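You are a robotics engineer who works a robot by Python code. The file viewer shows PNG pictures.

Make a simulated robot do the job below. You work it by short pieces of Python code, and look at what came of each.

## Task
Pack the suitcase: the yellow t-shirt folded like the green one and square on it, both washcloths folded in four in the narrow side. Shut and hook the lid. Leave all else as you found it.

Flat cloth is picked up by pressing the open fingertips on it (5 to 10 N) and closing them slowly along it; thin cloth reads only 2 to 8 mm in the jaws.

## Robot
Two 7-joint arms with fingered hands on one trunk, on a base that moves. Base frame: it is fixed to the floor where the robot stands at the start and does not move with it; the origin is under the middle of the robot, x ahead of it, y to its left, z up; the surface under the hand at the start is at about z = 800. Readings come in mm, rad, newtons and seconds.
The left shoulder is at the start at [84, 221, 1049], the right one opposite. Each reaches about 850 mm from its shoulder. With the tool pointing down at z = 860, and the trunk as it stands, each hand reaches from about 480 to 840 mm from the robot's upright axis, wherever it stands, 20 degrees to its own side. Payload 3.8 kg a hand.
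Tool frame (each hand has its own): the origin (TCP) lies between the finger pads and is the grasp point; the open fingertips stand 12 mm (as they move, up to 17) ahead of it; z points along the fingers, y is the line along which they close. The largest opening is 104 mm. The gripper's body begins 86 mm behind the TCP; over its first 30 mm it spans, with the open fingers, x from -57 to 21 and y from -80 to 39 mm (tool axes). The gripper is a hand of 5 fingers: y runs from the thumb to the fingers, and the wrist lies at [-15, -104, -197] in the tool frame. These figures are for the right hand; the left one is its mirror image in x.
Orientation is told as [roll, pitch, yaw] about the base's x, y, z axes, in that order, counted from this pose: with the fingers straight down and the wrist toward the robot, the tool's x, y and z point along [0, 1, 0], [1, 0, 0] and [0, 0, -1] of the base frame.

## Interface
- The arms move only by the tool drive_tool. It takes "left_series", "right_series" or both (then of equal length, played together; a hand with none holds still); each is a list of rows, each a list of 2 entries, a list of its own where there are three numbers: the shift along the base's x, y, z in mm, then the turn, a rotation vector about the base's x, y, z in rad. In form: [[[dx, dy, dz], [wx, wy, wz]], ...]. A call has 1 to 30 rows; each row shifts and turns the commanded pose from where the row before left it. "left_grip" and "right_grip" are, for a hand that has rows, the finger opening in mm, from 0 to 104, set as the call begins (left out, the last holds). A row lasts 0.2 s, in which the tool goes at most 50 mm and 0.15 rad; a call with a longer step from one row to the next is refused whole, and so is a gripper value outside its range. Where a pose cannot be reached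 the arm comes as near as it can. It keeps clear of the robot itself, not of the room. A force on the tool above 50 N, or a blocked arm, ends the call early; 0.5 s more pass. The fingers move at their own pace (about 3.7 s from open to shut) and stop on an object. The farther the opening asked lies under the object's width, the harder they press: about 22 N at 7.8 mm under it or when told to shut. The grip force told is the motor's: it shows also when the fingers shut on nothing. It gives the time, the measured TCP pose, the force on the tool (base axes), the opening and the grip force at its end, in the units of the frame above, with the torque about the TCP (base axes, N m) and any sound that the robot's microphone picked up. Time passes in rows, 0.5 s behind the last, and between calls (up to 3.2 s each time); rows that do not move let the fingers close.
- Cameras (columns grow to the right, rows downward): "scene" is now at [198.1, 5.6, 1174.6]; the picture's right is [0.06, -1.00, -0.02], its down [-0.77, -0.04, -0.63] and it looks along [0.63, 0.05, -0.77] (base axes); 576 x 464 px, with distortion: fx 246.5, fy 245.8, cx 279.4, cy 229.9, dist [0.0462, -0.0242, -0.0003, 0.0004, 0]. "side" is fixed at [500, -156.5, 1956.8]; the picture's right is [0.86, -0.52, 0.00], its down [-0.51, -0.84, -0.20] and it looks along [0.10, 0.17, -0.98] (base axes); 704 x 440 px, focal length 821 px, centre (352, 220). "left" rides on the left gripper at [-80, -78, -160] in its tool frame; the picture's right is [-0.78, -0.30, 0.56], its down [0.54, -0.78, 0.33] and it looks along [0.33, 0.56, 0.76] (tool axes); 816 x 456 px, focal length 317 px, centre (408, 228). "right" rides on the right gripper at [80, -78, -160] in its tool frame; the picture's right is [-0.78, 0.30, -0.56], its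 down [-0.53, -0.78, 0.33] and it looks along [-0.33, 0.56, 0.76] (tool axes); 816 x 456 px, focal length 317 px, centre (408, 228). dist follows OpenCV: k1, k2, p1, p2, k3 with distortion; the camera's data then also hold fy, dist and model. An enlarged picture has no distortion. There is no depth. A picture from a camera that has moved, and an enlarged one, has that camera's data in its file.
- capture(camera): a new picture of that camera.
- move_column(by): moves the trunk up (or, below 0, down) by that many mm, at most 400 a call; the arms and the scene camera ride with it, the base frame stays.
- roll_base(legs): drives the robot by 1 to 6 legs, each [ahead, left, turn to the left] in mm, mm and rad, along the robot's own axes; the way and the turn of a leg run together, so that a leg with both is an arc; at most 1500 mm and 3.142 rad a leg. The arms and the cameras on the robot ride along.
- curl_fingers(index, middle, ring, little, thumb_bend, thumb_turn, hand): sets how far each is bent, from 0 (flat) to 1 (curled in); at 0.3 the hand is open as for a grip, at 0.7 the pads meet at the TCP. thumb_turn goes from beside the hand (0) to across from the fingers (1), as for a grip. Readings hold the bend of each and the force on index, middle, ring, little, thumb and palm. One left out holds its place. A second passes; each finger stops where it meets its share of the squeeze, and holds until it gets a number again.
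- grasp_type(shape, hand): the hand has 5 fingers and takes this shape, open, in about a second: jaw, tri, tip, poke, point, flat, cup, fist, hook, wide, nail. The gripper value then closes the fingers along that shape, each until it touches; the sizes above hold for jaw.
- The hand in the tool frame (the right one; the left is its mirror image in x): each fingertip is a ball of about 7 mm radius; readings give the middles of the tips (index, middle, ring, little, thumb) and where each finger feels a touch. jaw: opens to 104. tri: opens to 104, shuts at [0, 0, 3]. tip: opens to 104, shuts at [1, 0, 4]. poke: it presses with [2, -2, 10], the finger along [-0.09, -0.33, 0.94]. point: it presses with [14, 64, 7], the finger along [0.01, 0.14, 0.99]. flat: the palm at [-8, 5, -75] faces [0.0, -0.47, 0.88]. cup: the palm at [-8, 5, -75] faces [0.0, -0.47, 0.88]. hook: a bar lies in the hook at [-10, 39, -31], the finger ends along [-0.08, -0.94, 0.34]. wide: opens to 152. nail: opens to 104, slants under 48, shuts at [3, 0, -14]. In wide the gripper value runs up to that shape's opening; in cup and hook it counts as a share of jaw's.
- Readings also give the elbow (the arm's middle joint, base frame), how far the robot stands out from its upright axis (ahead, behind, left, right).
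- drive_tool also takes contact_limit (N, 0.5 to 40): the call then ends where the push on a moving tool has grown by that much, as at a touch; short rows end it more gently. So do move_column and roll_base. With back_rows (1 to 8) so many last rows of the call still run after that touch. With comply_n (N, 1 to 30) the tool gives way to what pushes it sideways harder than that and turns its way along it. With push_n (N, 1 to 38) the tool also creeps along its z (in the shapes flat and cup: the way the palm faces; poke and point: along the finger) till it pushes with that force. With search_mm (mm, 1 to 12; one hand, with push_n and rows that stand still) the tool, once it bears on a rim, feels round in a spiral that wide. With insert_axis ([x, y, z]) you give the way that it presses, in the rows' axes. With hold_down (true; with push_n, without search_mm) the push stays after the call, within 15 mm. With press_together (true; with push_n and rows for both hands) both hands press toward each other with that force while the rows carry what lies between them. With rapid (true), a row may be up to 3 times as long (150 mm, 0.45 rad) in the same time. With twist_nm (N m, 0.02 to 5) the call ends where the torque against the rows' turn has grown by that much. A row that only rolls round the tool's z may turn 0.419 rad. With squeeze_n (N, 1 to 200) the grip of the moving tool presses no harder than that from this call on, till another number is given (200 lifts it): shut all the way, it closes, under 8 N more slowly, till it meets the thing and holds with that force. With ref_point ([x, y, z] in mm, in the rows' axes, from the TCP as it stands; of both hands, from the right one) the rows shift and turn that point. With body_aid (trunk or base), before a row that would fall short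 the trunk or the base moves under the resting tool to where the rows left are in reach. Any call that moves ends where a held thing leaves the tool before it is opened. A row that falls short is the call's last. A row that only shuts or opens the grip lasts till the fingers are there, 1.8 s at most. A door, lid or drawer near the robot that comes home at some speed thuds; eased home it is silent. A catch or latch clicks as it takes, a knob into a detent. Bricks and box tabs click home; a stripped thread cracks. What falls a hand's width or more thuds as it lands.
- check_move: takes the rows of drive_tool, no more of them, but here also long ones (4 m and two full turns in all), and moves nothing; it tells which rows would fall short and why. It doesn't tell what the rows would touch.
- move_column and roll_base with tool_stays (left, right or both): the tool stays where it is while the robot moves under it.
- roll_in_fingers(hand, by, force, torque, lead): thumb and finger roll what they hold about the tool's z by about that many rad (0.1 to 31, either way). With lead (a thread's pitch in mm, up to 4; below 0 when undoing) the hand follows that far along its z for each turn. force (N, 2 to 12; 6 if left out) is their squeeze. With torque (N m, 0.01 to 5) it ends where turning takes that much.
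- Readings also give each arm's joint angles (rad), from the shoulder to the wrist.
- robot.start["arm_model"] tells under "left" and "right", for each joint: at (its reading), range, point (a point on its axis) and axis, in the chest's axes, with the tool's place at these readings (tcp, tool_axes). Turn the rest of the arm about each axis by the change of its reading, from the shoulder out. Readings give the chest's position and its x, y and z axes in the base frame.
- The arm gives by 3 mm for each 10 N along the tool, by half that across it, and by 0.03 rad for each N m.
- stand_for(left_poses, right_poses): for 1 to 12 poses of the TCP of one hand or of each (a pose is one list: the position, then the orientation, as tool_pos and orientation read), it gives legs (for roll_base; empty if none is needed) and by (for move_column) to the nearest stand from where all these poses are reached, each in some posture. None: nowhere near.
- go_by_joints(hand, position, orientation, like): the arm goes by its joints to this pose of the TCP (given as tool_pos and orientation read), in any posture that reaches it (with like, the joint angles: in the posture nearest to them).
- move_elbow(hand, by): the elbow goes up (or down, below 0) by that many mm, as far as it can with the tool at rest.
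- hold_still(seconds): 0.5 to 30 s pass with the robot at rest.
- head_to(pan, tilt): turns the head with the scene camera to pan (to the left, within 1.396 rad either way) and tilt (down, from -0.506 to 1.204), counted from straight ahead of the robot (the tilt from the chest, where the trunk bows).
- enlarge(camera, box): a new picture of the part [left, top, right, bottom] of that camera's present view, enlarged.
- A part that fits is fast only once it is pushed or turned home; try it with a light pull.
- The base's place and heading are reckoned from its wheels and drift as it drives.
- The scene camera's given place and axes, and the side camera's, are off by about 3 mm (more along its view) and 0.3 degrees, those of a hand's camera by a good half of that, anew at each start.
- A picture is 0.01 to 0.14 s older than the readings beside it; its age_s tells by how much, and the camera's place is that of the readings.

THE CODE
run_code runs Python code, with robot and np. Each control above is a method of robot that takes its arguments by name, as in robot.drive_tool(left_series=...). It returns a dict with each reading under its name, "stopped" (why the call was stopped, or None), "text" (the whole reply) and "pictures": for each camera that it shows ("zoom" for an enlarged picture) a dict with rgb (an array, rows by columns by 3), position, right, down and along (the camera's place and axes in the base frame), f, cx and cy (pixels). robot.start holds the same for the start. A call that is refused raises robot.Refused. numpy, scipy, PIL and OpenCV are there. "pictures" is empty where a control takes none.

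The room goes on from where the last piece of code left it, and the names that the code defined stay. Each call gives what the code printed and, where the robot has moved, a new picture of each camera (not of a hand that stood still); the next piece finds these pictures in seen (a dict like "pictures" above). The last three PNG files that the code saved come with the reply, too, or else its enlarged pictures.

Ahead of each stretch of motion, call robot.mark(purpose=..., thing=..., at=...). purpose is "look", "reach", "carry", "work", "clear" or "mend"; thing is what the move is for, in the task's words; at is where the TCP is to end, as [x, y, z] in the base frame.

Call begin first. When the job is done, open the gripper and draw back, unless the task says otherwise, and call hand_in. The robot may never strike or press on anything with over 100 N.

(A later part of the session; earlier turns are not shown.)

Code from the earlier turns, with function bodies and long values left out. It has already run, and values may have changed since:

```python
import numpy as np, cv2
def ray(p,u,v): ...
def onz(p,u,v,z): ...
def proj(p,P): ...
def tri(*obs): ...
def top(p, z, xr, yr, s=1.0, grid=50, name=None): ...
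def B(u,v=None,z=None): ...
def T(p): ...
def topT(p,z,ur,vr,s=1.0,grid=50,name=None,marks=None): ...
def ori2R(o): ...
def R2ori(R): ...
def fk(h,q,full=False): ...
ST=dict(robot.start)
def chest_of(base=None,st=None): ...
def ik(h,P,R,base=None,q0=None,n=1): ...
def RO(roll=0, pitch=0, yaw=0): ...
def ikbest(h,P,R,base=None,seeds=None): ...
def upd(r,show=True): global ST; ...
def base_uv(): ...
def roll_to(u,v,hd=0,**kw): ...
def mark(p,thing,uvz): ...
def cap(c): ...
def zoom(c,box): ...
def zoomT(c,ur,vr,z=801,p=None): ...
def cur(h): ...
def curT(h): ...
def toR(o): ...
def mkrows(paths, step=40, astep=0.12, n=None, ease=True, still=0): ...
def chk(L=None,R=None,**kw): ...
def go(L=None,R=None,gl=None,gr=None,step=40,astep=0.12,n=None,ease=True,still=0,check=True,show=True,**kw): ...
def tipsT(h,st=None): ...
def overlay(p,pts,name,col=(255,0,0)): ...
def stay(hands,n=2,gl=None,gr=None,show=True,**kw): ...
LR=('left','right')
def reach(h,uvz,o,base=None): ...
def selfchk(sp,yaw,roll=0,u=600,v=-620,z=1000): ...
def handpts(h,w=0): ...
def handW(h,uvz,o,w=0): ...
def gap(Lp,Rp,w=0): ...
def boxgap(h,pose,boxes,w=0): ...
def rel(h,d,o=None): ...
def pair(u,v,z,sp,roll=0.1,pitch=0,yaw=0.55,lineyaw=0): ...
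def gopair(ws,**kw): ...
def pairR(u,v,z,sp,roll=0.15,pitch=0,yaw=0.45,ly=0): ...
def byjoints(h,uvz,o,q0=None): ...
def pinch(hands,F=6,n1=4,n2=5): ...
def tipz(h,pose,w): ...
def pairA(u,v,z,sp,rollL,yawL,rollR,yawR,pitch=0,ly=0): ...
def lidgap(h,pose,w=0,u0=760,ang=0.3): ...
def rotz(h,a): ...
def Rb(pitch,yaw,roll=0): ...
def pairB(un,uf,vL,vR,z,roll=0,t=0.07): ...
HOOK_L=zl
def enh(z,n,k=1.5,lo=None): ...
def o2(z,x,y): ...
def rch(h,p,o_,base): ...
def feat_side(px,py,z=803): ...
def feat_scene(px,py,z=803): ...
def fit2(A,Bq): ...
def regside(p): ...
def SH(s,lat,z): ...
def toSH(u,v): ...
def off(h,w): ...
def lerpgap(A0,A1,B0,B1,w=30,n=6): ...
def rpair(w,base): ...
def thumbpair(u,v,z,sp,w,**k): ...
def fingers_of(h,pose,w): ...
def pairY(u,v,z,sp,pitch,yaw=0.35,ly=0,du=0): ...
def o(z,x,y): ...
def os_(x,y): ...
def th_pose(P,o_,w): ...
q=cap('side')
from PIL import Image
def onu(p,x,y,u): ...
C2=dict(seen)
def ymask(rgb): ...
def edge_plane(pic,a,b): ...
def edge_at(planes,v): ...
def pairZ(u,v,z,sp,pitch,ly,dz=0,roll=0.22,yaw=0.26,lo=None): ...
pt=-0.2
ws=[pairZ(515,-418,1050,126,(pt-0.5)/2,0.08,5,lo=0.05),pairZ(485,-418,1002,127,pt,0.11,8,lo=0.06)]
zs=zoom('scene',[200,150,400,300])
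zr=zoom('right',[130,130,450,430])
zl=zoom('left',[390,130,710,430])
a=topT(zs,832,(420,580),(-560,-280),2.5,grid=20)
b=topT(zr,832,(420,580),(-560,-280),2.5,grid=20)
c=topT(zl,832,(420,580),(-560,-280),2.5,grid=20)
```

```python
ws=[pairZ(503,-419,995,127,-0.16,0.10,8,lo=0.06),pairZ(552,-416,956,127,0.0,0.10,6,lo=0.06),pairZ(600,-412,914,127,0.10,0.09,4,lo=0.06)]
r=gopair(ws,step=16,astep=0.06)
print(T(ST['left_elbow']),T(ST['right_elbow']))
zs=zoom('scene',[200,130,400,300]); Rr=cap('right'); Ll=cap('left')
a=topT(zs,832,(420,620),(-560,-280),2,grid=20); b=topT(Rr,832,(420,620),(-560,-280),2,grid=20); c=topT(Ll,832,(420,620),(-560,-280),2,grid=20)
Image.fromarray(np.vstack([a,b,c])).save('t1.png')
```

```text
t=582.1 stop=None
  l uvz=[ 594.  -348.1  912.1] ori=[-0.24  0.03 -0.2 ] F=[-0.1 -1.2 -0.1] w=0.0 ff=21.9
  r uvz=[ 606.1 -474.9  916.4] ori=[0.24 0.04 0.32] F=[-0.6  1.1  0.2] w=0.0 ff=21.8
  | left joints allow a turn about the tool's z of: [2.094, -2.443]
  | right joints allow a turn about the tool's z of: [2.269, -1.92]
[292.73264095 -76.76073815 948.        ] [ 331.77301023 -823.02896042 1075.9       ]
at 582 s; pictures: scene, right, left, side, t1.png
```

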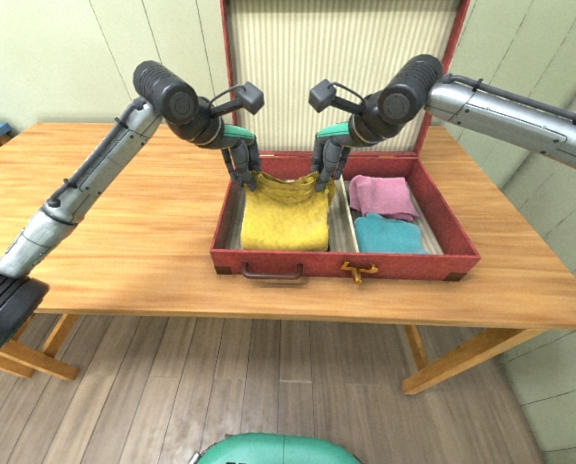

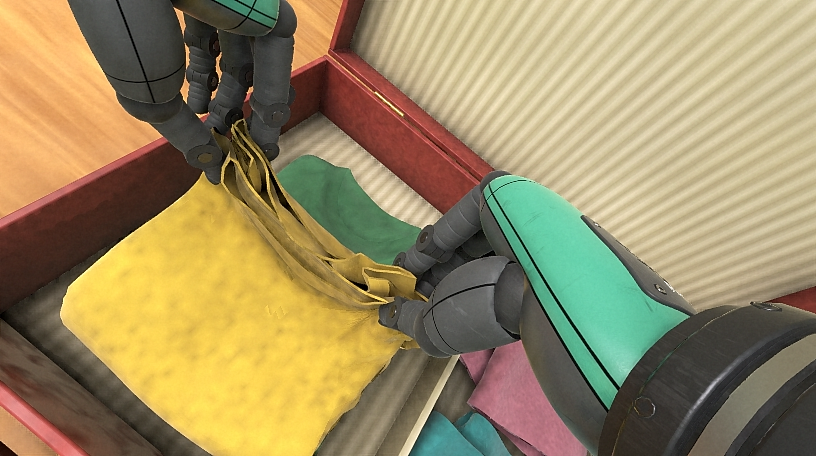

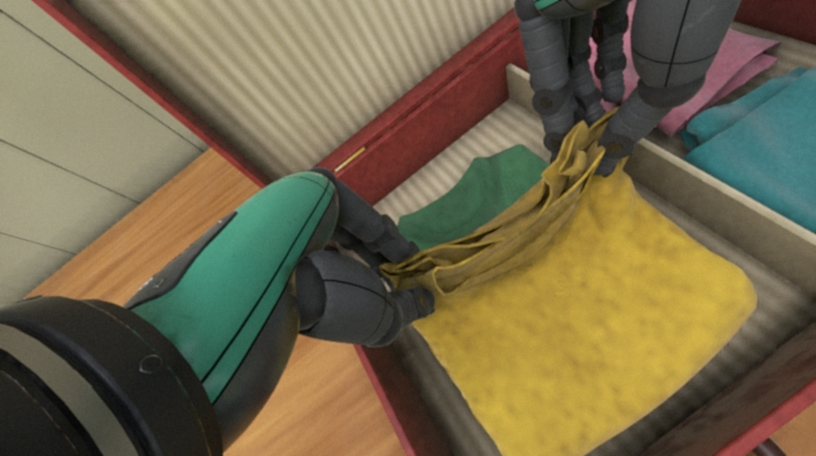

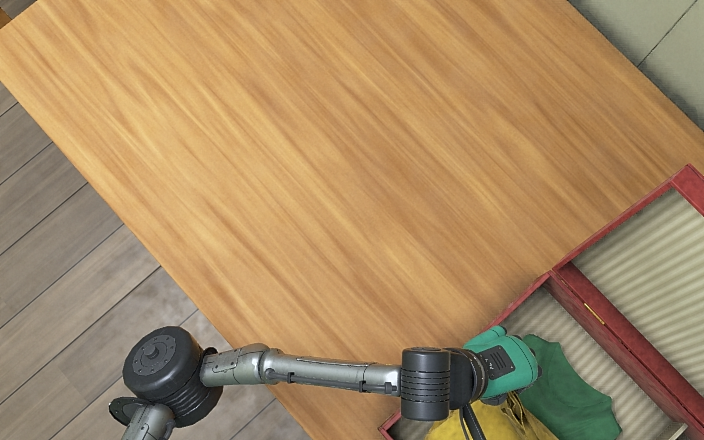

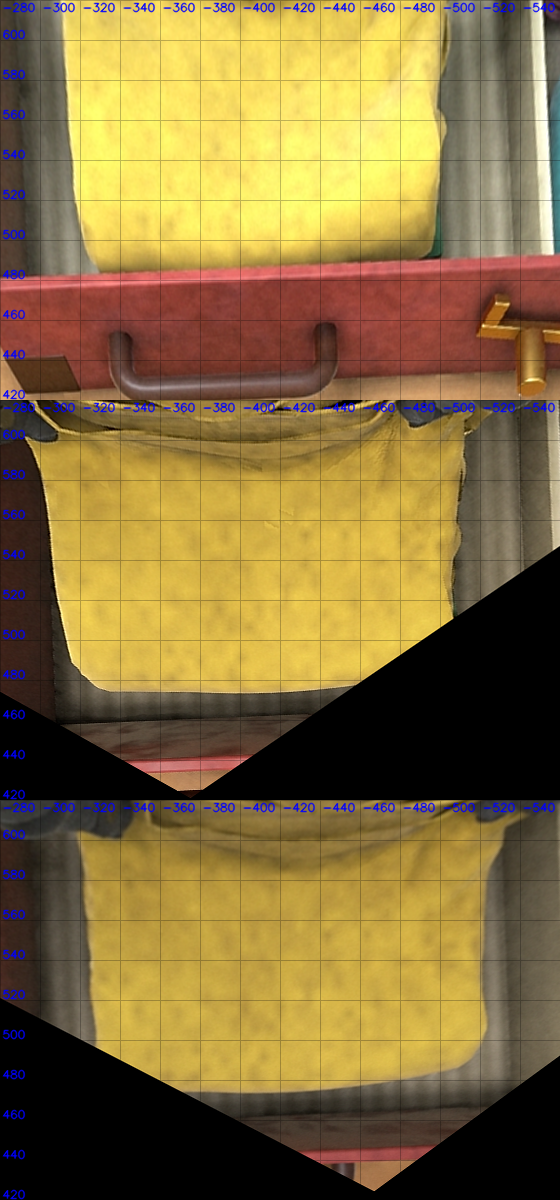

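```python
S,Rr,Ll=seen['scene'],seen['right'],seen['left']
MID=dict(seen)
print('hinge',[ (T(a),e) for a,e in [tri((Rr,376,93),(Ll,337,169)),tri((Rr,402,114),(Ll,365,149))]])
for nm,pic,px,z in (('floor back-left',Rr,(319,113),808),('floor back',Rr,(440,212),808),('floor back L',Ll,(385,218),808),('floor back div',Ll,(508,98),808),('rim BL',Rr,(326,57),876),('rim back R',Rr,(440,160),876),('rim left',Rr,(10,222),876),('div top far',Ll,(510,65),853),('div top near',Ll,(810,228),853),('green shL',Rr,(305,155),818),('collar L',Rr,(350,168),818),('collar R',Ll,(475,157),818),('green shR',Ll,(522,145),818),('collar L2',Ll,(400,218),818)):
    print(nm,T(onz(pic,*px,z)).round(1))
```

```text
hinge [(array([ 760.11729155, -338.5165182 ,  875.7       ]), [0.4, 0.4]), (array([ 758.99858355, -372.39923492,  877.2       ]), [1.4, 1.4])]
floor back-left [ 747.1 -284.9  808. ]
floor back [ 756.3 -464.5  808. ]
floor back L [ 726.8 -345.4  808. ]
floor back div [ 761.3 -538.8  808. ]
rim BL [ 752.  -279.6  876. ]
rim back R [ 749.3 -430.5  876. ]
rim left [ 498.3 -290.9  876. ]
div top far [ 755.8 -541.6  853. ]
div top near [ 504.7 -555.   853. ]
green shL [ 687.3 -322.8  818. ]
collar L [ 712.1 -362.2  818. ]
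collar R [ 714.1 -460.5  818. ]
green shR [ 691.7 -502.   818. ]
collar L2 [ 707.6 -359.6  818. ]
at 582 s; pictures: none, as the robot has not moved
```

```python
W2=[((455,-556,800),(757,-543,854)),((750,-740,800),(760,-275,877)),((455,-286,800),(757,-275,877))]
def clr(w,wd):
    return dict(L=boxgap('left',w[0],W2[1:],wd),R=boxgap('right',w[1],W2[:2],wd),lid=[lidgap(h,x,wd,u0=757) for h,x in zip(LR,w)],low=[round(float((handW(h,*x,wd)[:,2]-handW(h,*x,wd)[:,3]).min())) for h,x in zip(LR,w)],g=gap(*w,wd))
for (u,z,pt,wd) in ((670,852,0.25,0),(670,852,0.4,0),(670,855,0.5,0),(670,855,0.4,24),(670,855,0.25,24),(685,868,0.1,24),(700,872,-0.1,24),(715,872,-0.3,24),(720,868,-0.5,24),(720,900,-0.4,24)):
    w=pairZ(u,-409,z,127,pt,0.06,0,lo=0.05); print(u,z,pt,wd,clr(w,wd),rpair(w,(14,-441,30,0.025))[0][0],rpair(w,(14,-441,30,0.025))[1][0])
print(handpts('right',0).round(0)); print(ST['right_bend'],ST['left_bend'])
```

```text
670 852 0.25 0 {'L': [22.9, 3.7], 'R': [22.7, 11.2], 'lid': [29.5, 17.9], 'low': [836, 836], 'g': 34.5} 0 0
670 852 0.4 0 {'L': [16.9, -0.0], 'R': [21.9, 5.2], 'lid': [22.9, 11.3], 'low': [834, 834], 'g': 34.5} 0 0
670 855 0.5 0 {'L': [13.3, -2.0], 'R': [21.9, 1.2], 'lid': [19.5, 6.9], 'low': [836, 836], 'g': 34.5} 0 0
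670 855 0.4 24 {'L': [11.0, 1.7], 'R': [24.9, -1.0], 'lid': [16.8, 5.3], 'low': [833, 833], 'g': 34.5} 0 0
670 855 0.25 24 {'L': [16.7, 5.8], 'R': [26.0, 6.1], 'lid': [23.4, 11.9], 'low': [836, 836], 'g': 34.5} 0 0
685 868 0.1 24 {'L': [20.5, 10.5], 'R': [30.3, 11.5], 'lid': [20.6, 9.1], 'low': [853, 853], 'g': 34.5} 0 0
700 872 -0.1 24 {'L': [16.1, 13.3], 'R': [35.1, 7.0], 'lid': [19.0, 7.7], 'low': [858, 858], 'g': 34.5} 0 0
715 872 -0.3 24 {'L': [6.6, 14.6], 'R': [38.5, -3.2], 'lid': [12.0, 2.7], 'low': [855, 855], 'g': 34.5} 0 0
720 868 -0.5 24 {'L': [2.7, 15.1], 'R': [39.1, -7.1], 'lid': [8.6, -0.7], 'low': [848, 848], 'g': 34.5} 0 0
720 900 -0.4 24 {'L': [21.8, 35.9], 'R': [62.5, 19.4], 'lid': [16.7, 7.3], 'low': [881, 881], 'g': 34.5} 0 0
[[   6.    7.    4.    8.]
 [   7.   16.  -10.    8.]
 [   8.   25.  -24.    9.]
 [   9.   34.  -38.   10.]
 [   9.   34.  -38.   10.]
 [  10.   32.  -52.   11.]
 [  11.   29.  -66.   11.]
 [  12.   27.  -80.   12.]
 [   8.   18.  -88.   17.]
 [   6.   -3. -105.   18.]
 [   4.  -24. -123.   19.]
 [   1.  -45. -140.   20.]
 [ -11.    7.    4.    8.]
 [ -11.   16.  -10.    8.]
 [ -10.   25.  -24.    9.]
 [ -10.   34.  -38.   10.]
 [ -10.   34.  -38.   10.]
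 [ -10.   32.  -52.   11.]
 [  -9.   29.  -66.   11.]
 [  -9.   27.  -80.   12.]
 [ -10.   18.  -88.   17.]
 [ -10.   -3. -105.   18.]
 [ -11.  -24. -123.   19.]
 [ -11.  -45. -140.   20.]
 [ -28.    7.    0.    8.]
 [ -28.   16.  -14.    8.]
 [ -28.   25.  -28.    9.]
 [ -28.   34.  -42.   10.]
 [ -28.   34.  -42.   10.]
 [ -29.   32.  -55.   11.]
 [ -29.   29.  -67.   11.]
 [ -29.   27.  -80.   12.]
 [ -27.   18.  -88.   17.]
 [ -26.   -3. -105.   18.]
 [ -24.  -24. -123.   19.]
 [ -23.  -45. -140.   20.]
 [ -42.    7.  -12.    8.]
 [ -43.   16.  -26.    8.]
 [ -44.   25.  -40.    9.]
 [ -45.   34.  -54.   10.]
 [ -45.   34.  -54.   10.]
 [ -46.   32.  -63.   11.]
 [ -47.   29.  -71.   11.]
 [ -48.   27.  -80.   12.]
 [ -43.   18.  -88.   17.]
 [ -40.   -3. -105.   18.]
 [ -37.  -24. -123.   19.]
 [ -35.  -45. -140.   20.]
 [   0.   -7.    3.    8.]
 [   0.  -15.  -10.   10.]
 [   0.  -24.  -22.   11.]
 [   0.  -32.  -35.   13.]
 [   0.  -32.  -35.   14.]
 [   0.  -34.  -52.   16.]
 [   0.  -36.  -68.   19.]
 [   0.  -38.  -85.   21.]
 [ -15.  -60. -152.   32.]
 [ -15.  -85. -179.   36.]
 [ -15. -110. -205.   40.]
 [ -15. -135. -232.   44.]
 [  10.  -95. -180.    9.]
 [  35.  -92. -177.    9.]
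 [  60.  -89. -174.    9.]
 [  85.  -86. -171.    9.]
 [  85.  -86. -171.   25.]]
[0.69, 0.71, 0.72, 0.72, 0.68, 1.0] [0.65, 0.68, 0.72, 0.72, 0.7, 1.0]
at 582 s; pictures: none, as the robot has not moved
```

```python
for (u,z,pt,wd,ro,ya) in ((668,866,0.4,0,0.22,0.26),(668,866,0.4,0,0.18,0.22),(668,866,0.4,0,0.16,0.2),(668,866,0.5,0,0.18,0.22),(668,866,0.4,26,0.18,0.22),(690,876,0.1,26,0.18,0.22),(705,885,-0.15,26,0.18,0.22),(705,940,-0.15,26,0.18,0.22)):
    w=pairZ(u,-410,z,125,pt,0.06,0,ro,ya,lo=0.05); print(u,z,pt,wd,ro,ya,clr(w,wd))
ws=[pairZ(646,-411,910,126,0.25,0.07,2,0.2,0.24,lo=0.05),pairZ(668,-410,868,125,0.42,0.06,0,0.18,0.22,lo=0.05)]
chk(L=[w[0] for w in ws],R=[w[1] for w in ws],step=16,astep=0.06)
```

```text
668 866 0.4 0 0.22 0.26 {'L': [22.4, 6.8], 'R': [24.6, 12.0], 'lid': [28.9, 17.4], 'low': [848, 848], 'g': 32.5}
668 866 0.4 0 0.18 0.22 {'L': [23.9, 7.3], 'R': [24.7, 13.8], 'lid': [30.2, 18.6], 'low': [849, 849], 'g': 9.9}
668 866 0.4 0 0.16 0.2 {'L': [24.7, 7.7], 'R': [24.8, 14.7], 'lid': [30.8, 19.3], 'low': [850, 850], 'g': -1.3}
668 866 0.5 0 0.18 0.22 {'L': [19.5, 6.0], 'R': [24.2, 8.5], 'lid': [25.8, 13.4], 'low': [848, 848], 'g': 9.9}
668 866 0.4 26 0.18 0.22 {'L': [16.3, 8.1], 'R': [26.9, 6.8], 'lid': [22.5, 11.1], 'low': [845, 845], 'g': 9.9}
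690 876 0.1 26 0.18 0.22 {'L': [20.5, 14.6], 'R': [34.3, 13.6], 'lid': [19.2, 7.8], 'low': [861, 861], 'g': 9.9}
705 885 -0.15 26 0.18 0.22 {'L': [17.7, 20.7], 'R': [45.3, 8.7], 'lid': [21.1, 11.2], 'low': [870, 870], 'g': 9.9}
705 940 -0.15 26 0.18 0.22 {'L': [59.3, 65.7], 'R': [91.4, 56.5], 'lid': [37.3, 27.5], 'low': [925, 925], 'g': 9.9}
rows 7 every row is in reach
at 585 s; pictures: scene, side
```

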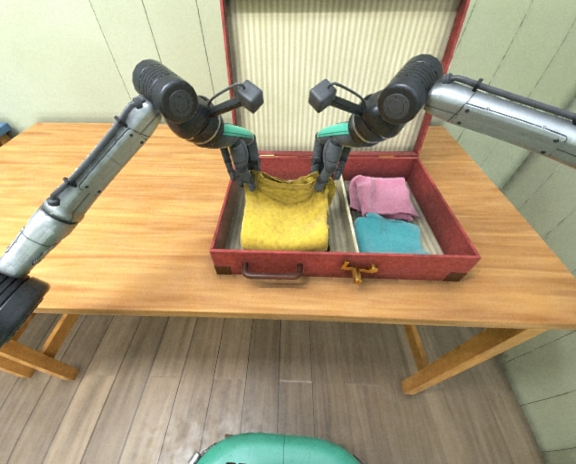

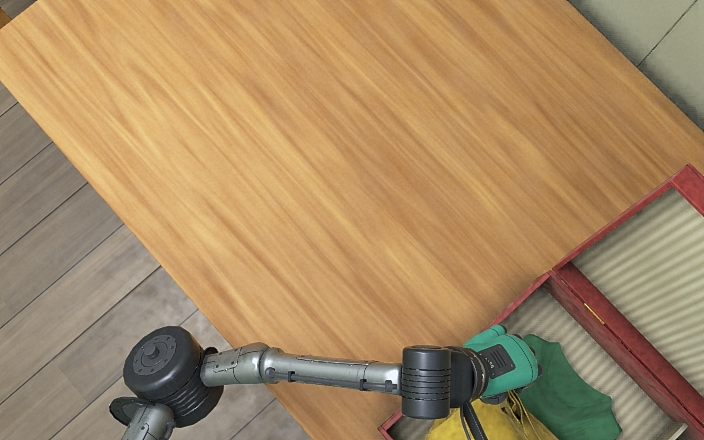

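```python
ws=[pairZ(646,-412,910,126,0.25,0.07,2,lo=0.05),pairZ(668,-411,869,125,0.42,0.05,0,lo=0.05)]
r=gopair(ws,step=14,astep=0.06)
print(T(ST['left_elbow']),T(ST['right_elbow']))
zs=zoom('scene',[200,130,400,300]); Rr=cap('right'); Ll=cap('left')
a=topT(zs,836,(440,740),(-560,-280),1.8,grid=20); b=topT(Rr,836,(440,740),(-560,-280),1.8,grid=20); c=topT(Ll,836,(440,740),(-560,-280),1.8,grid=20)
Image.fromarray(np.hstack([a,b,c])).save('t1.png')
```

```text
t=590.7 stop=None
  l uvz=[ 664.4 -348.2  869.1] ori=[-0.32  0.35 -0.22] F=[-0.4 -0.5 -0.3] w=0.0 ff=22.1
  r uvz=[ 671.2 -473.7  868.9] ori=[0.32 0.34 0.32] F=[-0.1  1.   0.2] w=0.0 ff=21.7
  | left joints allow a turn about the tool's z of: [0.873, -1.047]
  | right joints allow a turn about the tool's z of: [0.873, -0.698]
[ 348.15328096 -155.53746479  992.        ] [ 373.85838611 -718.93846547 1062.        ]
at 591 s; pictures: scene, right, left, side, t1.png
```

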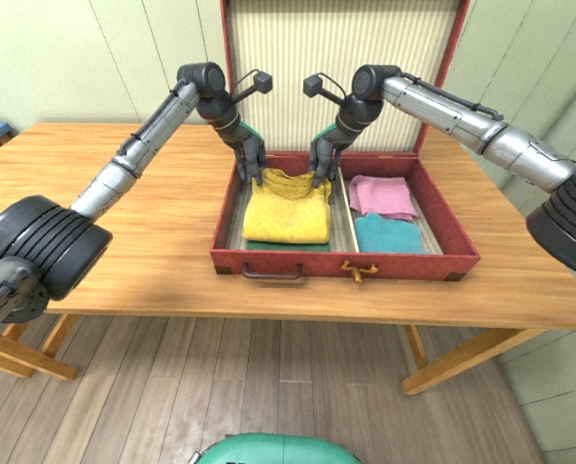

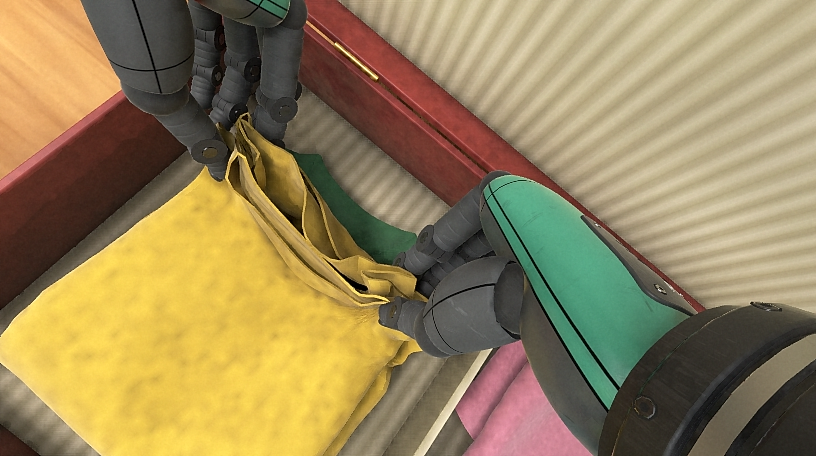

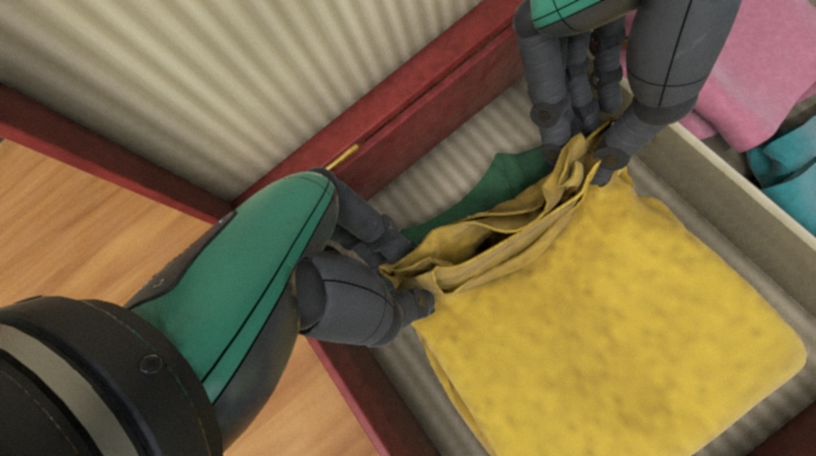

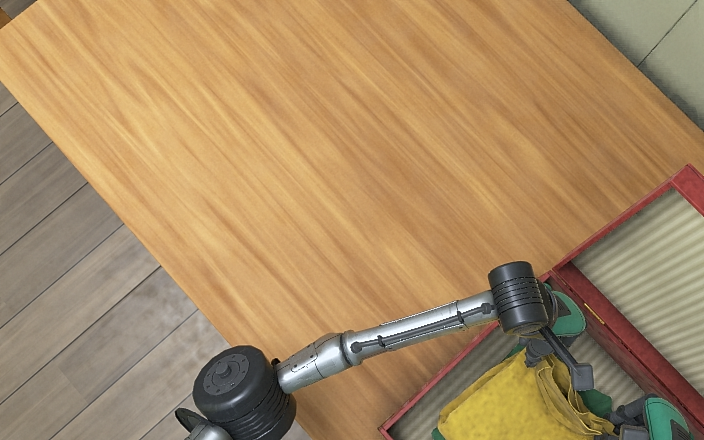

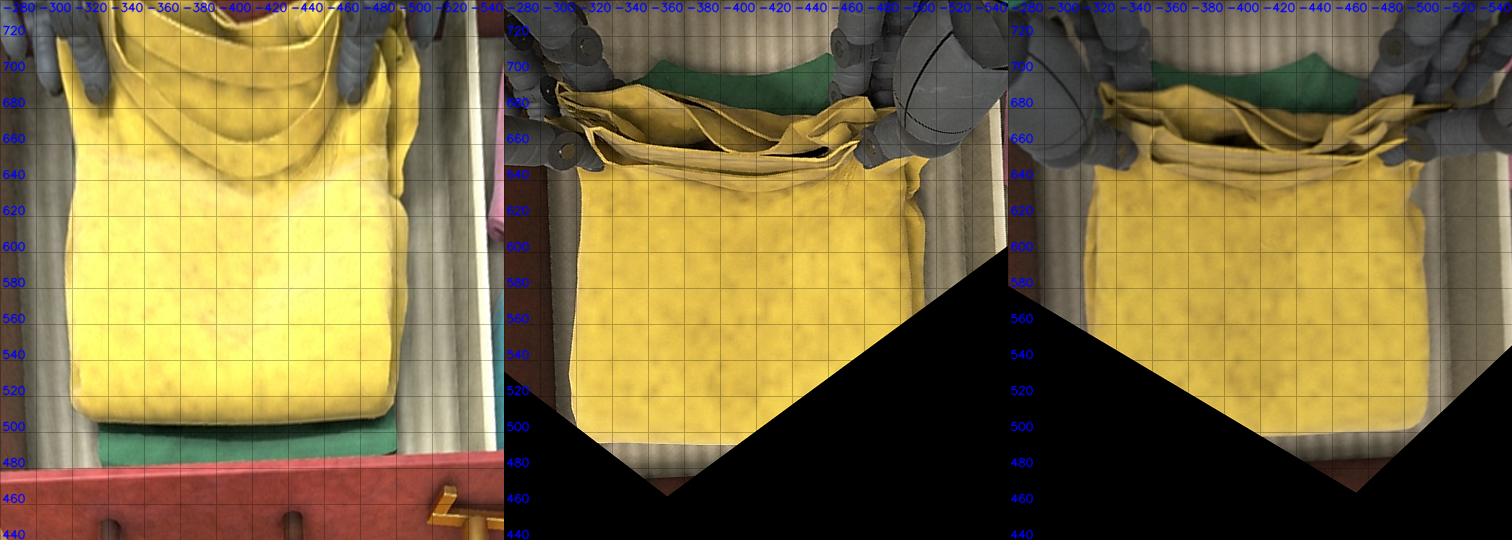

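```python
mark('clear','yellow t-shirt',(700,-411,940))
r=stay(LR,5,gl=26,gr=26)
zs=zoom('scene',[220,140,360,260])
```

```text
t=592.9 stop=None
  l uvz=[ 664.4 -348.   869. ] ori=[-0.32  0.35 -0.22] F=[-0.5 -0.1 -0.4] w=28.6 ff=0.1
  r uvz=[ 670.5 -473.5  868.9] ori=[0.32 0.35 0.32] F=[-0.2  0.4  0. ] w=22.8 ff=1.8
  | left joints allow a turn about the tool's z of: [0.873, -1.047]
  | right joints allow a turn about the tool's z of: [0.873, -0.698]
at 593 s; pictures: scene, right, left, side, 856_zoom.png
```

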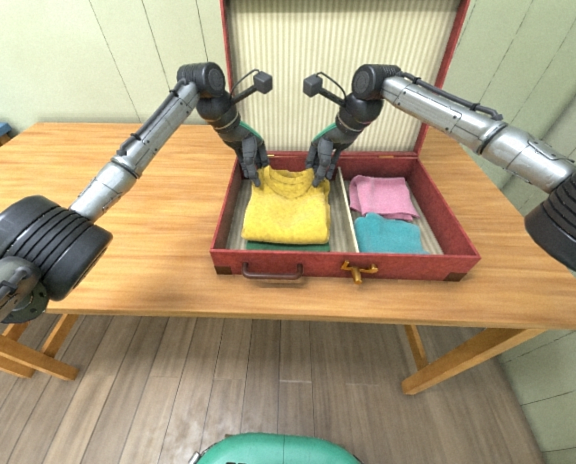

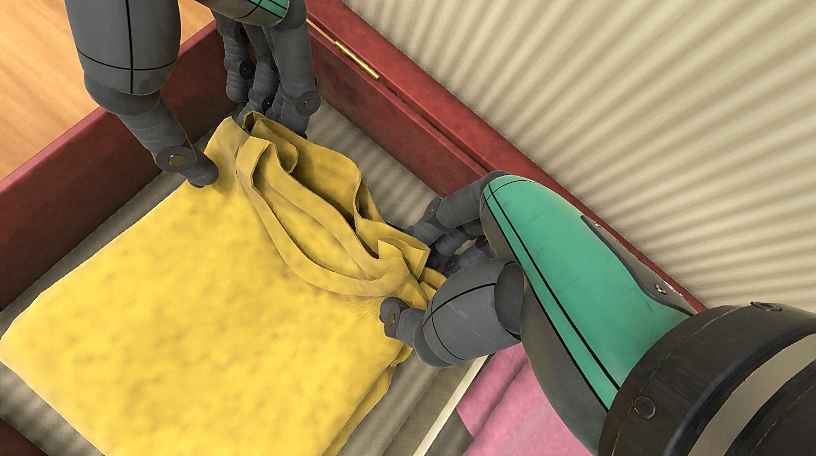

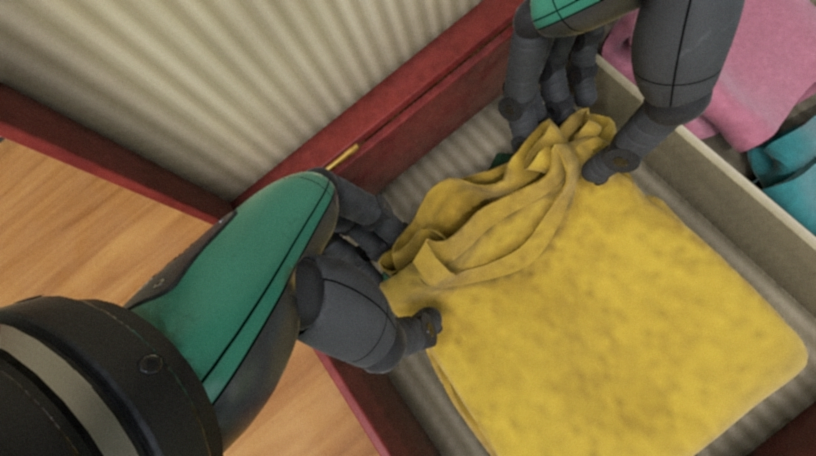

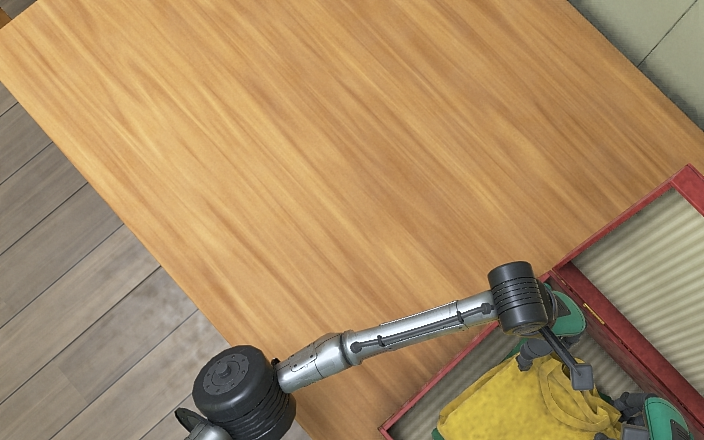

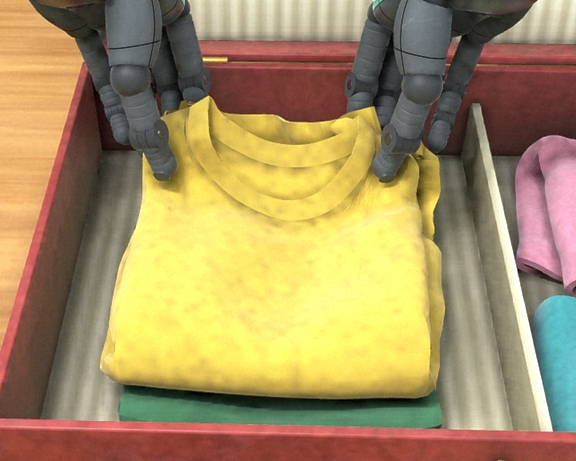

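```python
ws=[pairZ(689,-411,871,125,0.12,0.05,0,lo=0.05),pairZ(705,-411,881,125,-0.15,0.05,0,lo=0.05),pairZ(702,-411,925,130,-0.2,0.05,0,lo=0.05)]
for w in ws: print(clr(w,28))
r=gopair(ws,step=14,astep=0.07)
zs=zoom('scene',[220,140,360,260])
```

```text
{'L': [15.6, 14.3], 'R': [30.8, 8.6], 'lid': [14.8, 4.7], 'low': [856, 856], 'g': 32.5}
{'L': [14.1, 19.8], 'R': [41.9, 5.9], 'lid': [17.9, 8.4], 'low': [866, 866], 'g': 32.5}
{'L': [47.1, 54.1], 'R': [78.5, 43.8], 'lid': [36.6, 27.3], 'low': [909, 909], 'g': 37.5}
t=596.4 stop=None
  l uvz=[ 699.1 -346.3  925.1] ori=[-0.16 -0.24 -0.21] F=[-0.1 -0.4 -0.4] w=25.1 ff=0.0
  r uvz=[ 705.3 -475.8  924.8] ori=[ 0.17 -0.26  0.31] F=[-0.3  0.8  0.4] w=26.0 ff=0.0
  | left joints allow a turn about the tool's z of: [1.571, -1.92]
  | right joints allow a turn about the tool's z of: [1.92, -1.396]
at 596 s; pictures: scene, right, left, side, 860_zoom.png
```

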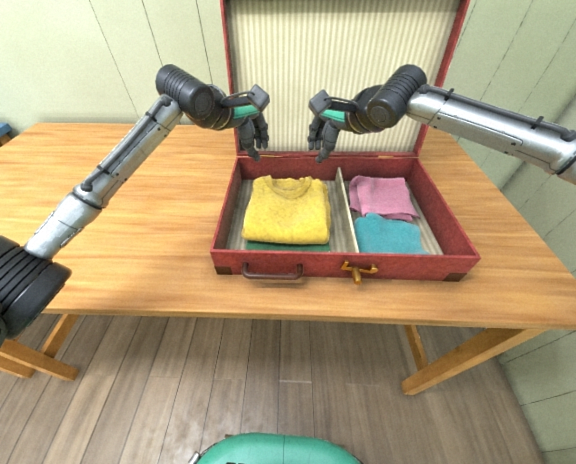

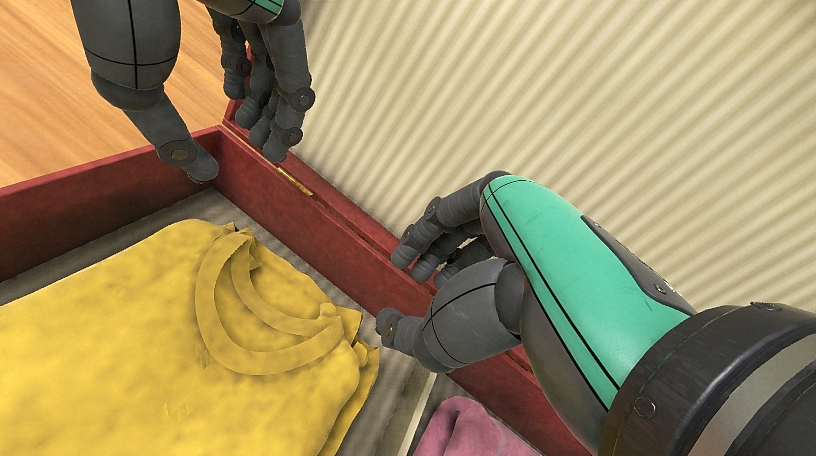

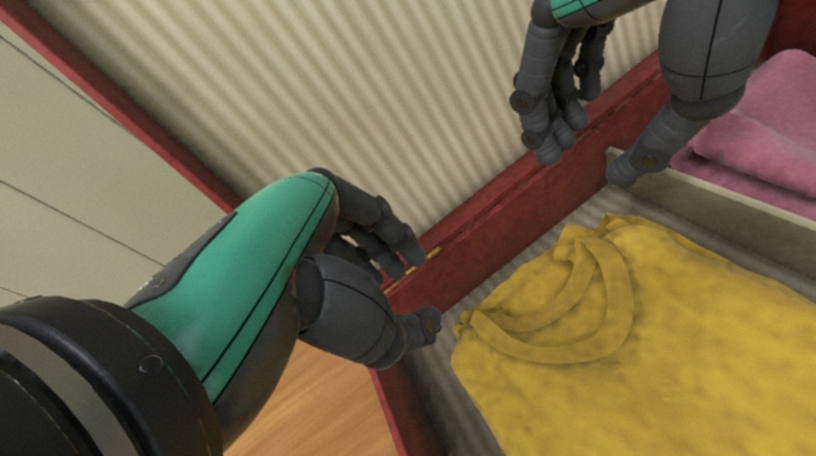

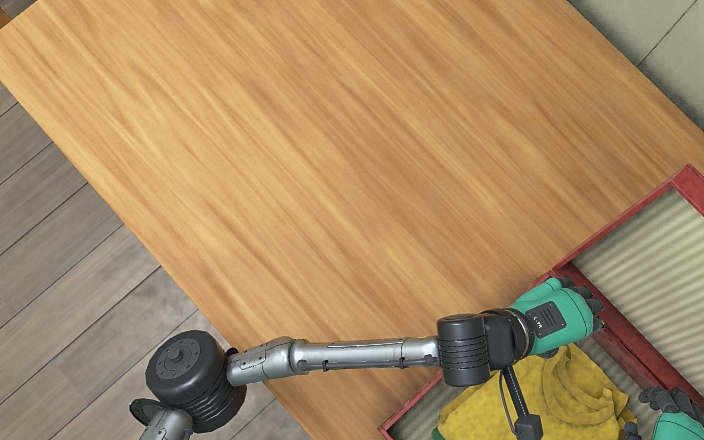

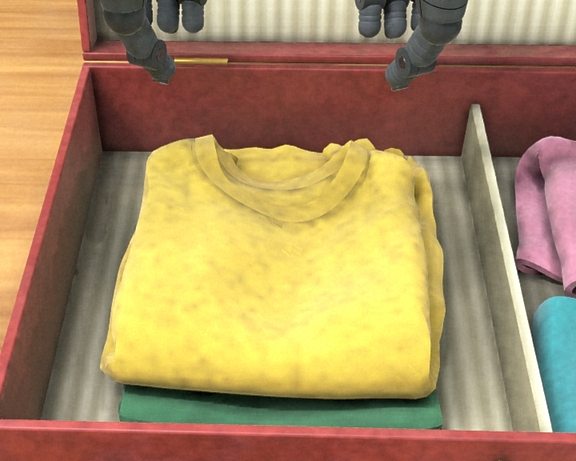

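```python
S,Rr,Ll,Sd=seen['scene'],seen['right'],seen['left'],seen['side']
FIN=dict(seen); zsF=zs
G=[(687,-323),(692,-502),(712,-362),(714,-460),(492,-339),(499,-509)]
zd=zoom('side',[400,300,680,440])
a=topT(zs,838,(440,760),(-560,-280),1.8,grid=20,marks=G); b=topT(Rr,835,(440,760),(-560,-280),1.8,grid=20,marks=G); c=topT(Ll,835,(440,760),(-560,-280),1.8,grid=20,marks=G)
Image.fromarray(np.hstack([a,b,c])).save('t1.png')
a=topT(regside(zd),835,(440,760),(-560,-260),2.2,grid=20); b=topT(regside(q),818,(440,760),(-560,-260),2.2,grid=20)
Image.fromarray(np.hstack([a,b])).save('t2.png')
for nm,obs in (('neck front',((zs,285,222),(Rr,228,370),(Ll,606,358))),('collar tip L',((zs,213,135),(Rr,248,234),(Ll,476,311))),('collar tip R',((zs,357,141),(Rr,340,318),(Ll,576,240)))):
    P,e=tri(*obs); print(nm,T(P).round(1),e)
```

```text
neck front [ 638.6 -417.9  835.3] [6.4, 9.0, 4.1]
collar tip L [ 706.9 -363.4  852.8] [2.6, 1.9, 2.7]
collar tip R [ 704.6 -457.2  853.7] [2.2, 2.3, 1.1]
at 596 s; pictures: t1.png, t2.png
```

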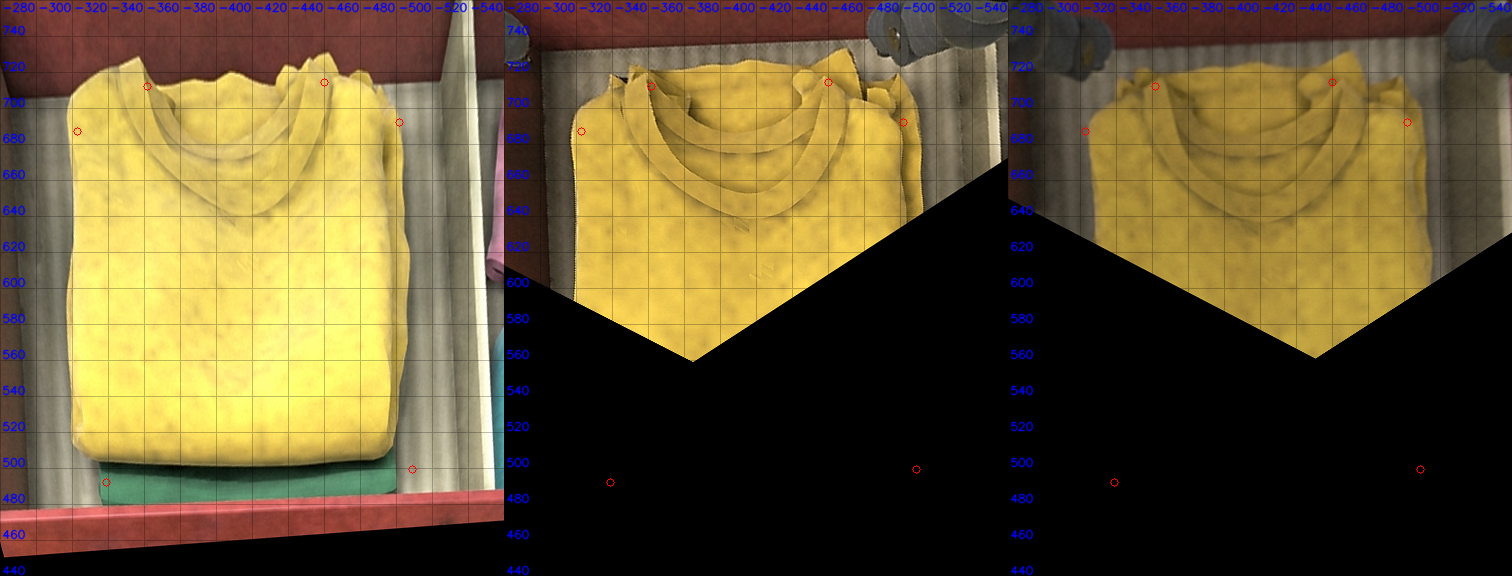

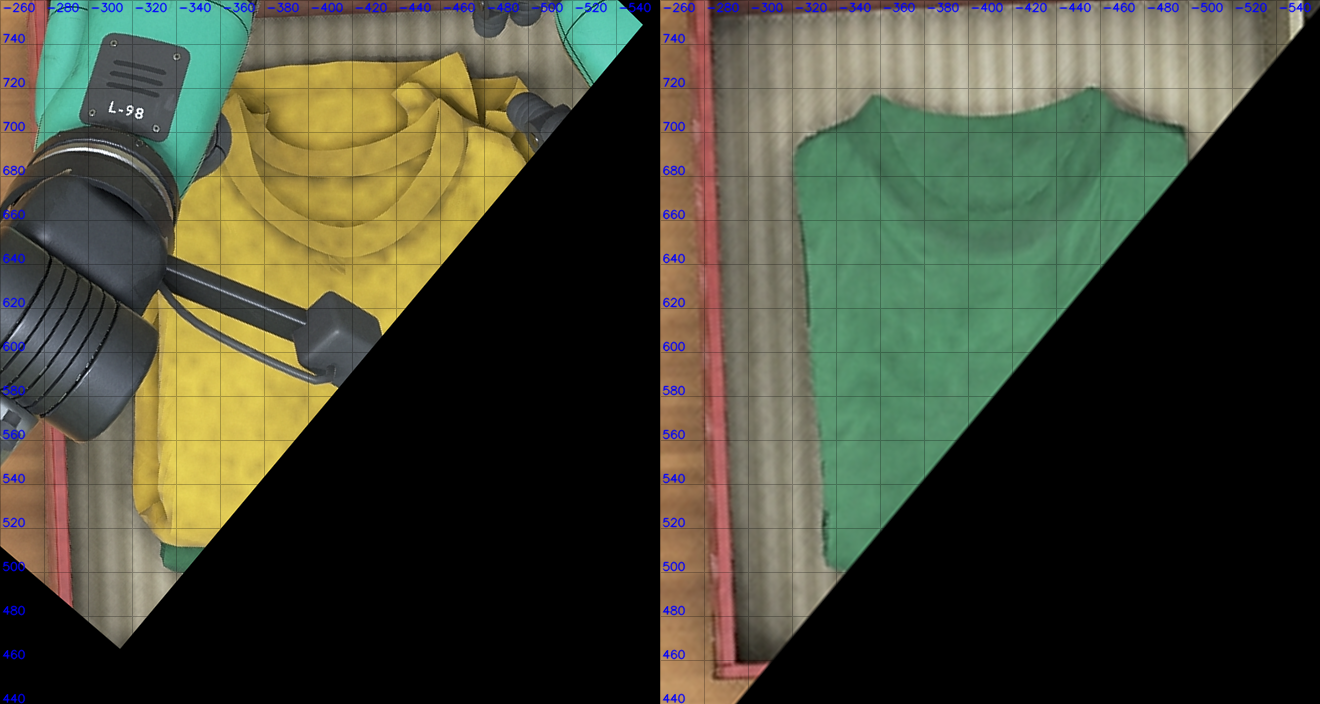

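```python
zw=zoom('scene',[330,150,470,290])
zh=zoom('scene',[325,245,395,295])
topT(zw,822,(440,780),(-760,-520),2.4,grid=20,name='t1.png')
Image.fromarray(zw['rgb']).save('t2.png'); Image.fromarray(zh['rgb']).save('t3.png')
```

```text
at 596 s; pictures: t1.png, t2.png, t3.png
```

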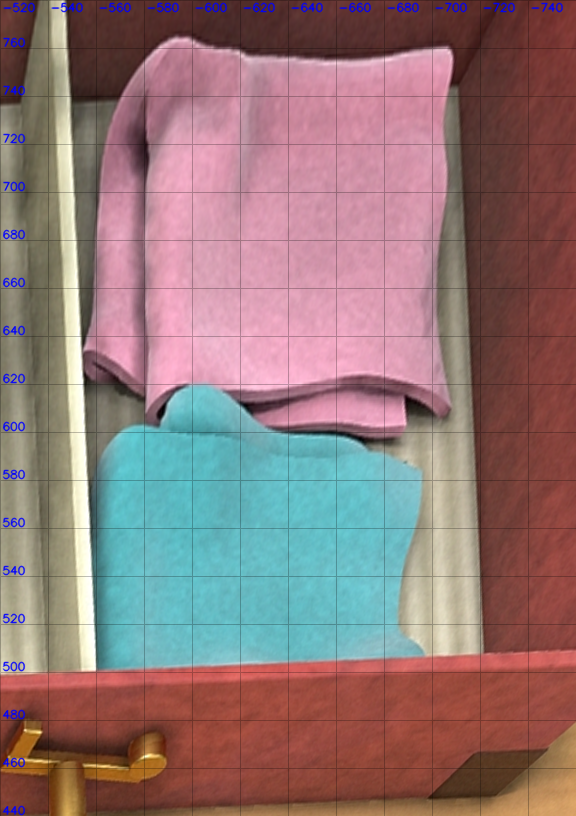

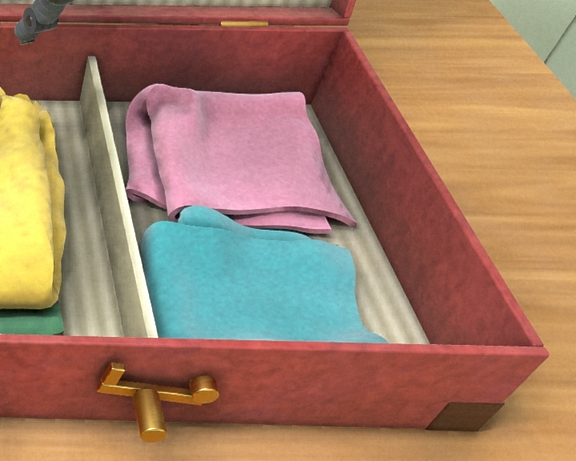

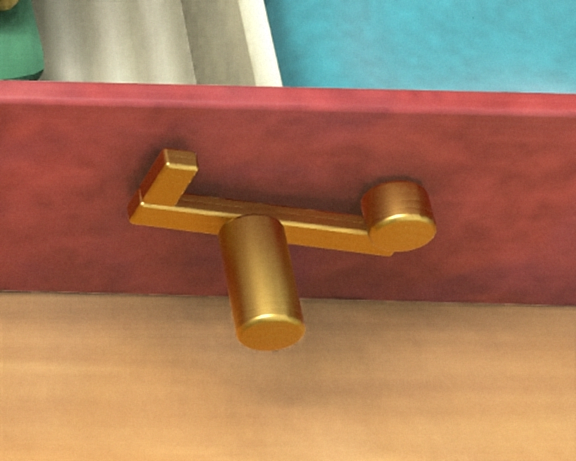

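```python
def crop(pic,box,k=6):
    im=Image.fromarray(pic['rgb']).crop(box); return np.array(im.resize((im.width*k,im.height*k),Image.BICUBIC))
a=crop(C2['right'],(480,115,580,200)); b=crop(C2['left'],(370,10,470,95))
Image.fromarray(np.hstack([a,b])).save('t1.png')
for nm,obs in (('lid TL',((C2['right'],375,44),(C2['left'],277,177))),('tab L',((C2['right'],508,130),(C2['left'],387,66))),('tab R',((C2['right'],535,153),(C2['left'],414,43))),('pin tip',((C2['right'],553,176),(C2['left'],441,28)))):
    P,e=tri(*obs); print(nm,T(P).round(1),e)
Image.fromarray(HOOK_L['rgb']).save('t2.png')
```

```text
lid TL [ 826.  -275.7 1176.7] [0.5, 0.5]
tab L [ 848.8 -478.4 1196.3] [0.7, 0.7]
tab R [ 851.8 -525.5 1196.1] [1.8, 1.8]
pin tip [ 837.7 -560.7 1188.9] [2.4, 2.4]
at 596 s; pictures: t1.png, t2.png
```

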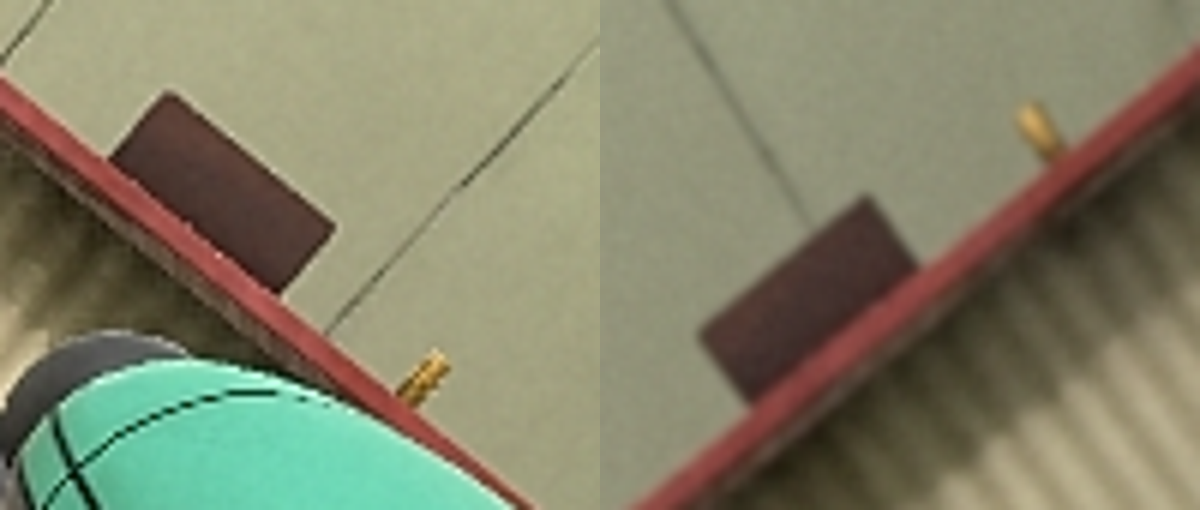

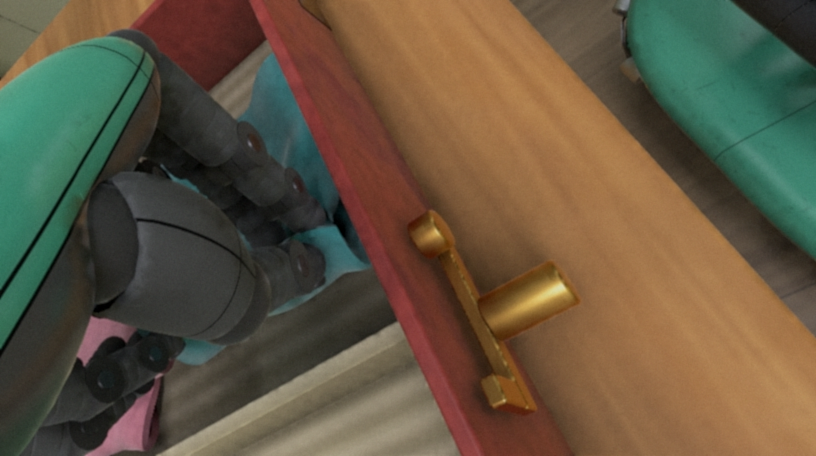

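```python
HD=0.048
H0=np.array([766.7,-505.,876.5]); EU=np.array([np.cos(HD),np.sin(HD),0]); EV=np.array([-np.sin(HD),np.cos(HD),0]); EZ=np.array([0,0,1.])
def lidpt(a,r,perp,dv=0):
    # a: opening angle; r along the lid from the hinge; perp toward its outer face
    er=-EU*np.cos(a)+EZ*np.sin(a); ep=EU*np.sin(a)+EZ*np.cos(a)
    return H0+r*er+perp*ep+dv*EV
def lidpose(a,r,perp,rel,dv=4,yaw=0):
    return (tuple(lidpt(a,r,perp,dv)),RO(0,a-np.pi/2+rel,HD+yaw))
print(ST['chest position'],ST['trunk travel left (down, up)'])
for base in ((14,-441,30,0.025),(14,-441,130,0.025),(14,-441,200,0.025)):
    print(base)
    for a,rel in ((1.8,-0.2),(1.8,-0.4),(1.4,-0.15),(1.0,0),(0.5,0.1),(0,0.2),(0,0.4)):
        P=lidpose(a,324,14,rel); e,qq=rch('right',*P,base); print('  ',a,rel,np.round(P[0]),e,np.round(qq,2))
print({k:(v['range'] if isinstance(v,dict) and 'range' in v else None) for k,v in robot.start['arm_model']['right'].items()} if isinstance(robot.start['arm_model']['right'],dict) else robot.start['arm_model']['right'])
print(T(onz(regside(Sd),688,164,1177)))
```

```text
[125.0, -424.5, 1097.7] [-174.0, 282.0]
(14, -441, 30, 0.025)
   1.8 -0.2 [ 854. -497. 1189.] 116 [ 2.05 -0.05 -0.99  0.31  0.85 -1.31  0.29]
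   1.8 -0.4 [ 854. -497. 1189.] 73 [ 2.04 -0.05 -1.02  0.31  0.83 -1.15  0.32]
   1.4 -0.15 [ 725. -503. 1198.] 0 [ 1.86  0.28 -0.92  1.18  0.7  -1.47  0.64]
   1.0 0 [ 603. -509. 1157.] 0 [ 1.6   0.61 -0.92  2.04  0.51 -1.6   0.99]
   0.5 0.1 [ 489. -514. 1044.] 39 [ 1.32  0.78 -1.42  2.48 -0.41 -1.65  1.42]
   0 0.2 [ 443. -517.  890.] 0 [ 0.61  0.83 -1.51  2.16 -1.59 -1.51  1.83]
   0 0.4 [ 443. -517.  890.] 0 [ 0.66  0.88 -1.52  2.31 -1.34 -1.48  1.7 ]
(14, -441, 130, 0.025)
   1.8 -0.2 [ 854. -497. 1189.] 86 [ 1.92 -0.05 -1.03  0.31  0.86 -1.21  0.31]
   1.8 -0.4 [ 854. -497. 1189.] 44 [ 1.91 -0.05 -1.08  0.31  0.86 -1.03  0.36]
   1.4 -0.15 [ 725. -503. 1198.] 0 [ 1.64  0.38 -0.96  1.39  0.61 -1.39  0.75]
   1.0 0 [ 603. -509. 1157.] 0 [ 1.37  0.69 -1.01  2.14  0.31 -1.49  1.1 ]
   0.5 0.1 [ 489. -514. 1044.] 0 [ 0.88  0.89 -1.37  2.46 -0.79 -1.45  1.49]
   0 0.2 [ 443. -517.  890.] 0 [ 0.48  0.69 -1.47  1.79 -1.72 -1.53  2.06]
   0 0.4 [ 443. -517.  890.] 0 [ 0.5   0.76 -1.47  1.98 -1.5  -1.44  1.93]
(14, -441, 200, 0.025)
   1.8 -0.2 [ 854. -497. 1189.] 72 [ 1.82 -0.05 -1.07  0.31  0.87 -1.12  0.33]
   1.8 -0.4 [ 854. -497. 1189.] 32 [ 1.82 -0.05 -1.16  0.31  0.89 -0.94  0.39]
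   1.4 -0.15 [ 725. -503. 1198.] 0 [ 1.5   0.42 -1.    1.47  0.54 -1.31  0.82]
   1.0 0 [ 603. -509. 1157.] 0 [ 1.22  0.72 -1.07  2.15  0.14 -1.39  1.17]
   0.5 0.1 [ 489. -514. 1044.] 0 [ 0.72  0.86 -1.39  2.3  -0.98 -1.37  1.62]
   0 0.2 [ 443. -517.  890.] 0 [ 0.42  0.55 -1.45  1.48 -1.78 -1.57  2.23]
   0 0.4 [ 443. -517.  890.] 0 [ 0.43  0.65 -1.45  1.7  -1.59 -1.44  2.1 ]
{'at': None, 'range': None, 'point': None, 'axis': None, 'slides': None, 'tcp': None, 'tool_axes': None}
[ 851.45745778 -269.61307144 1177.        ]
at 596 s; pictures: none, as the robot has not moved
```

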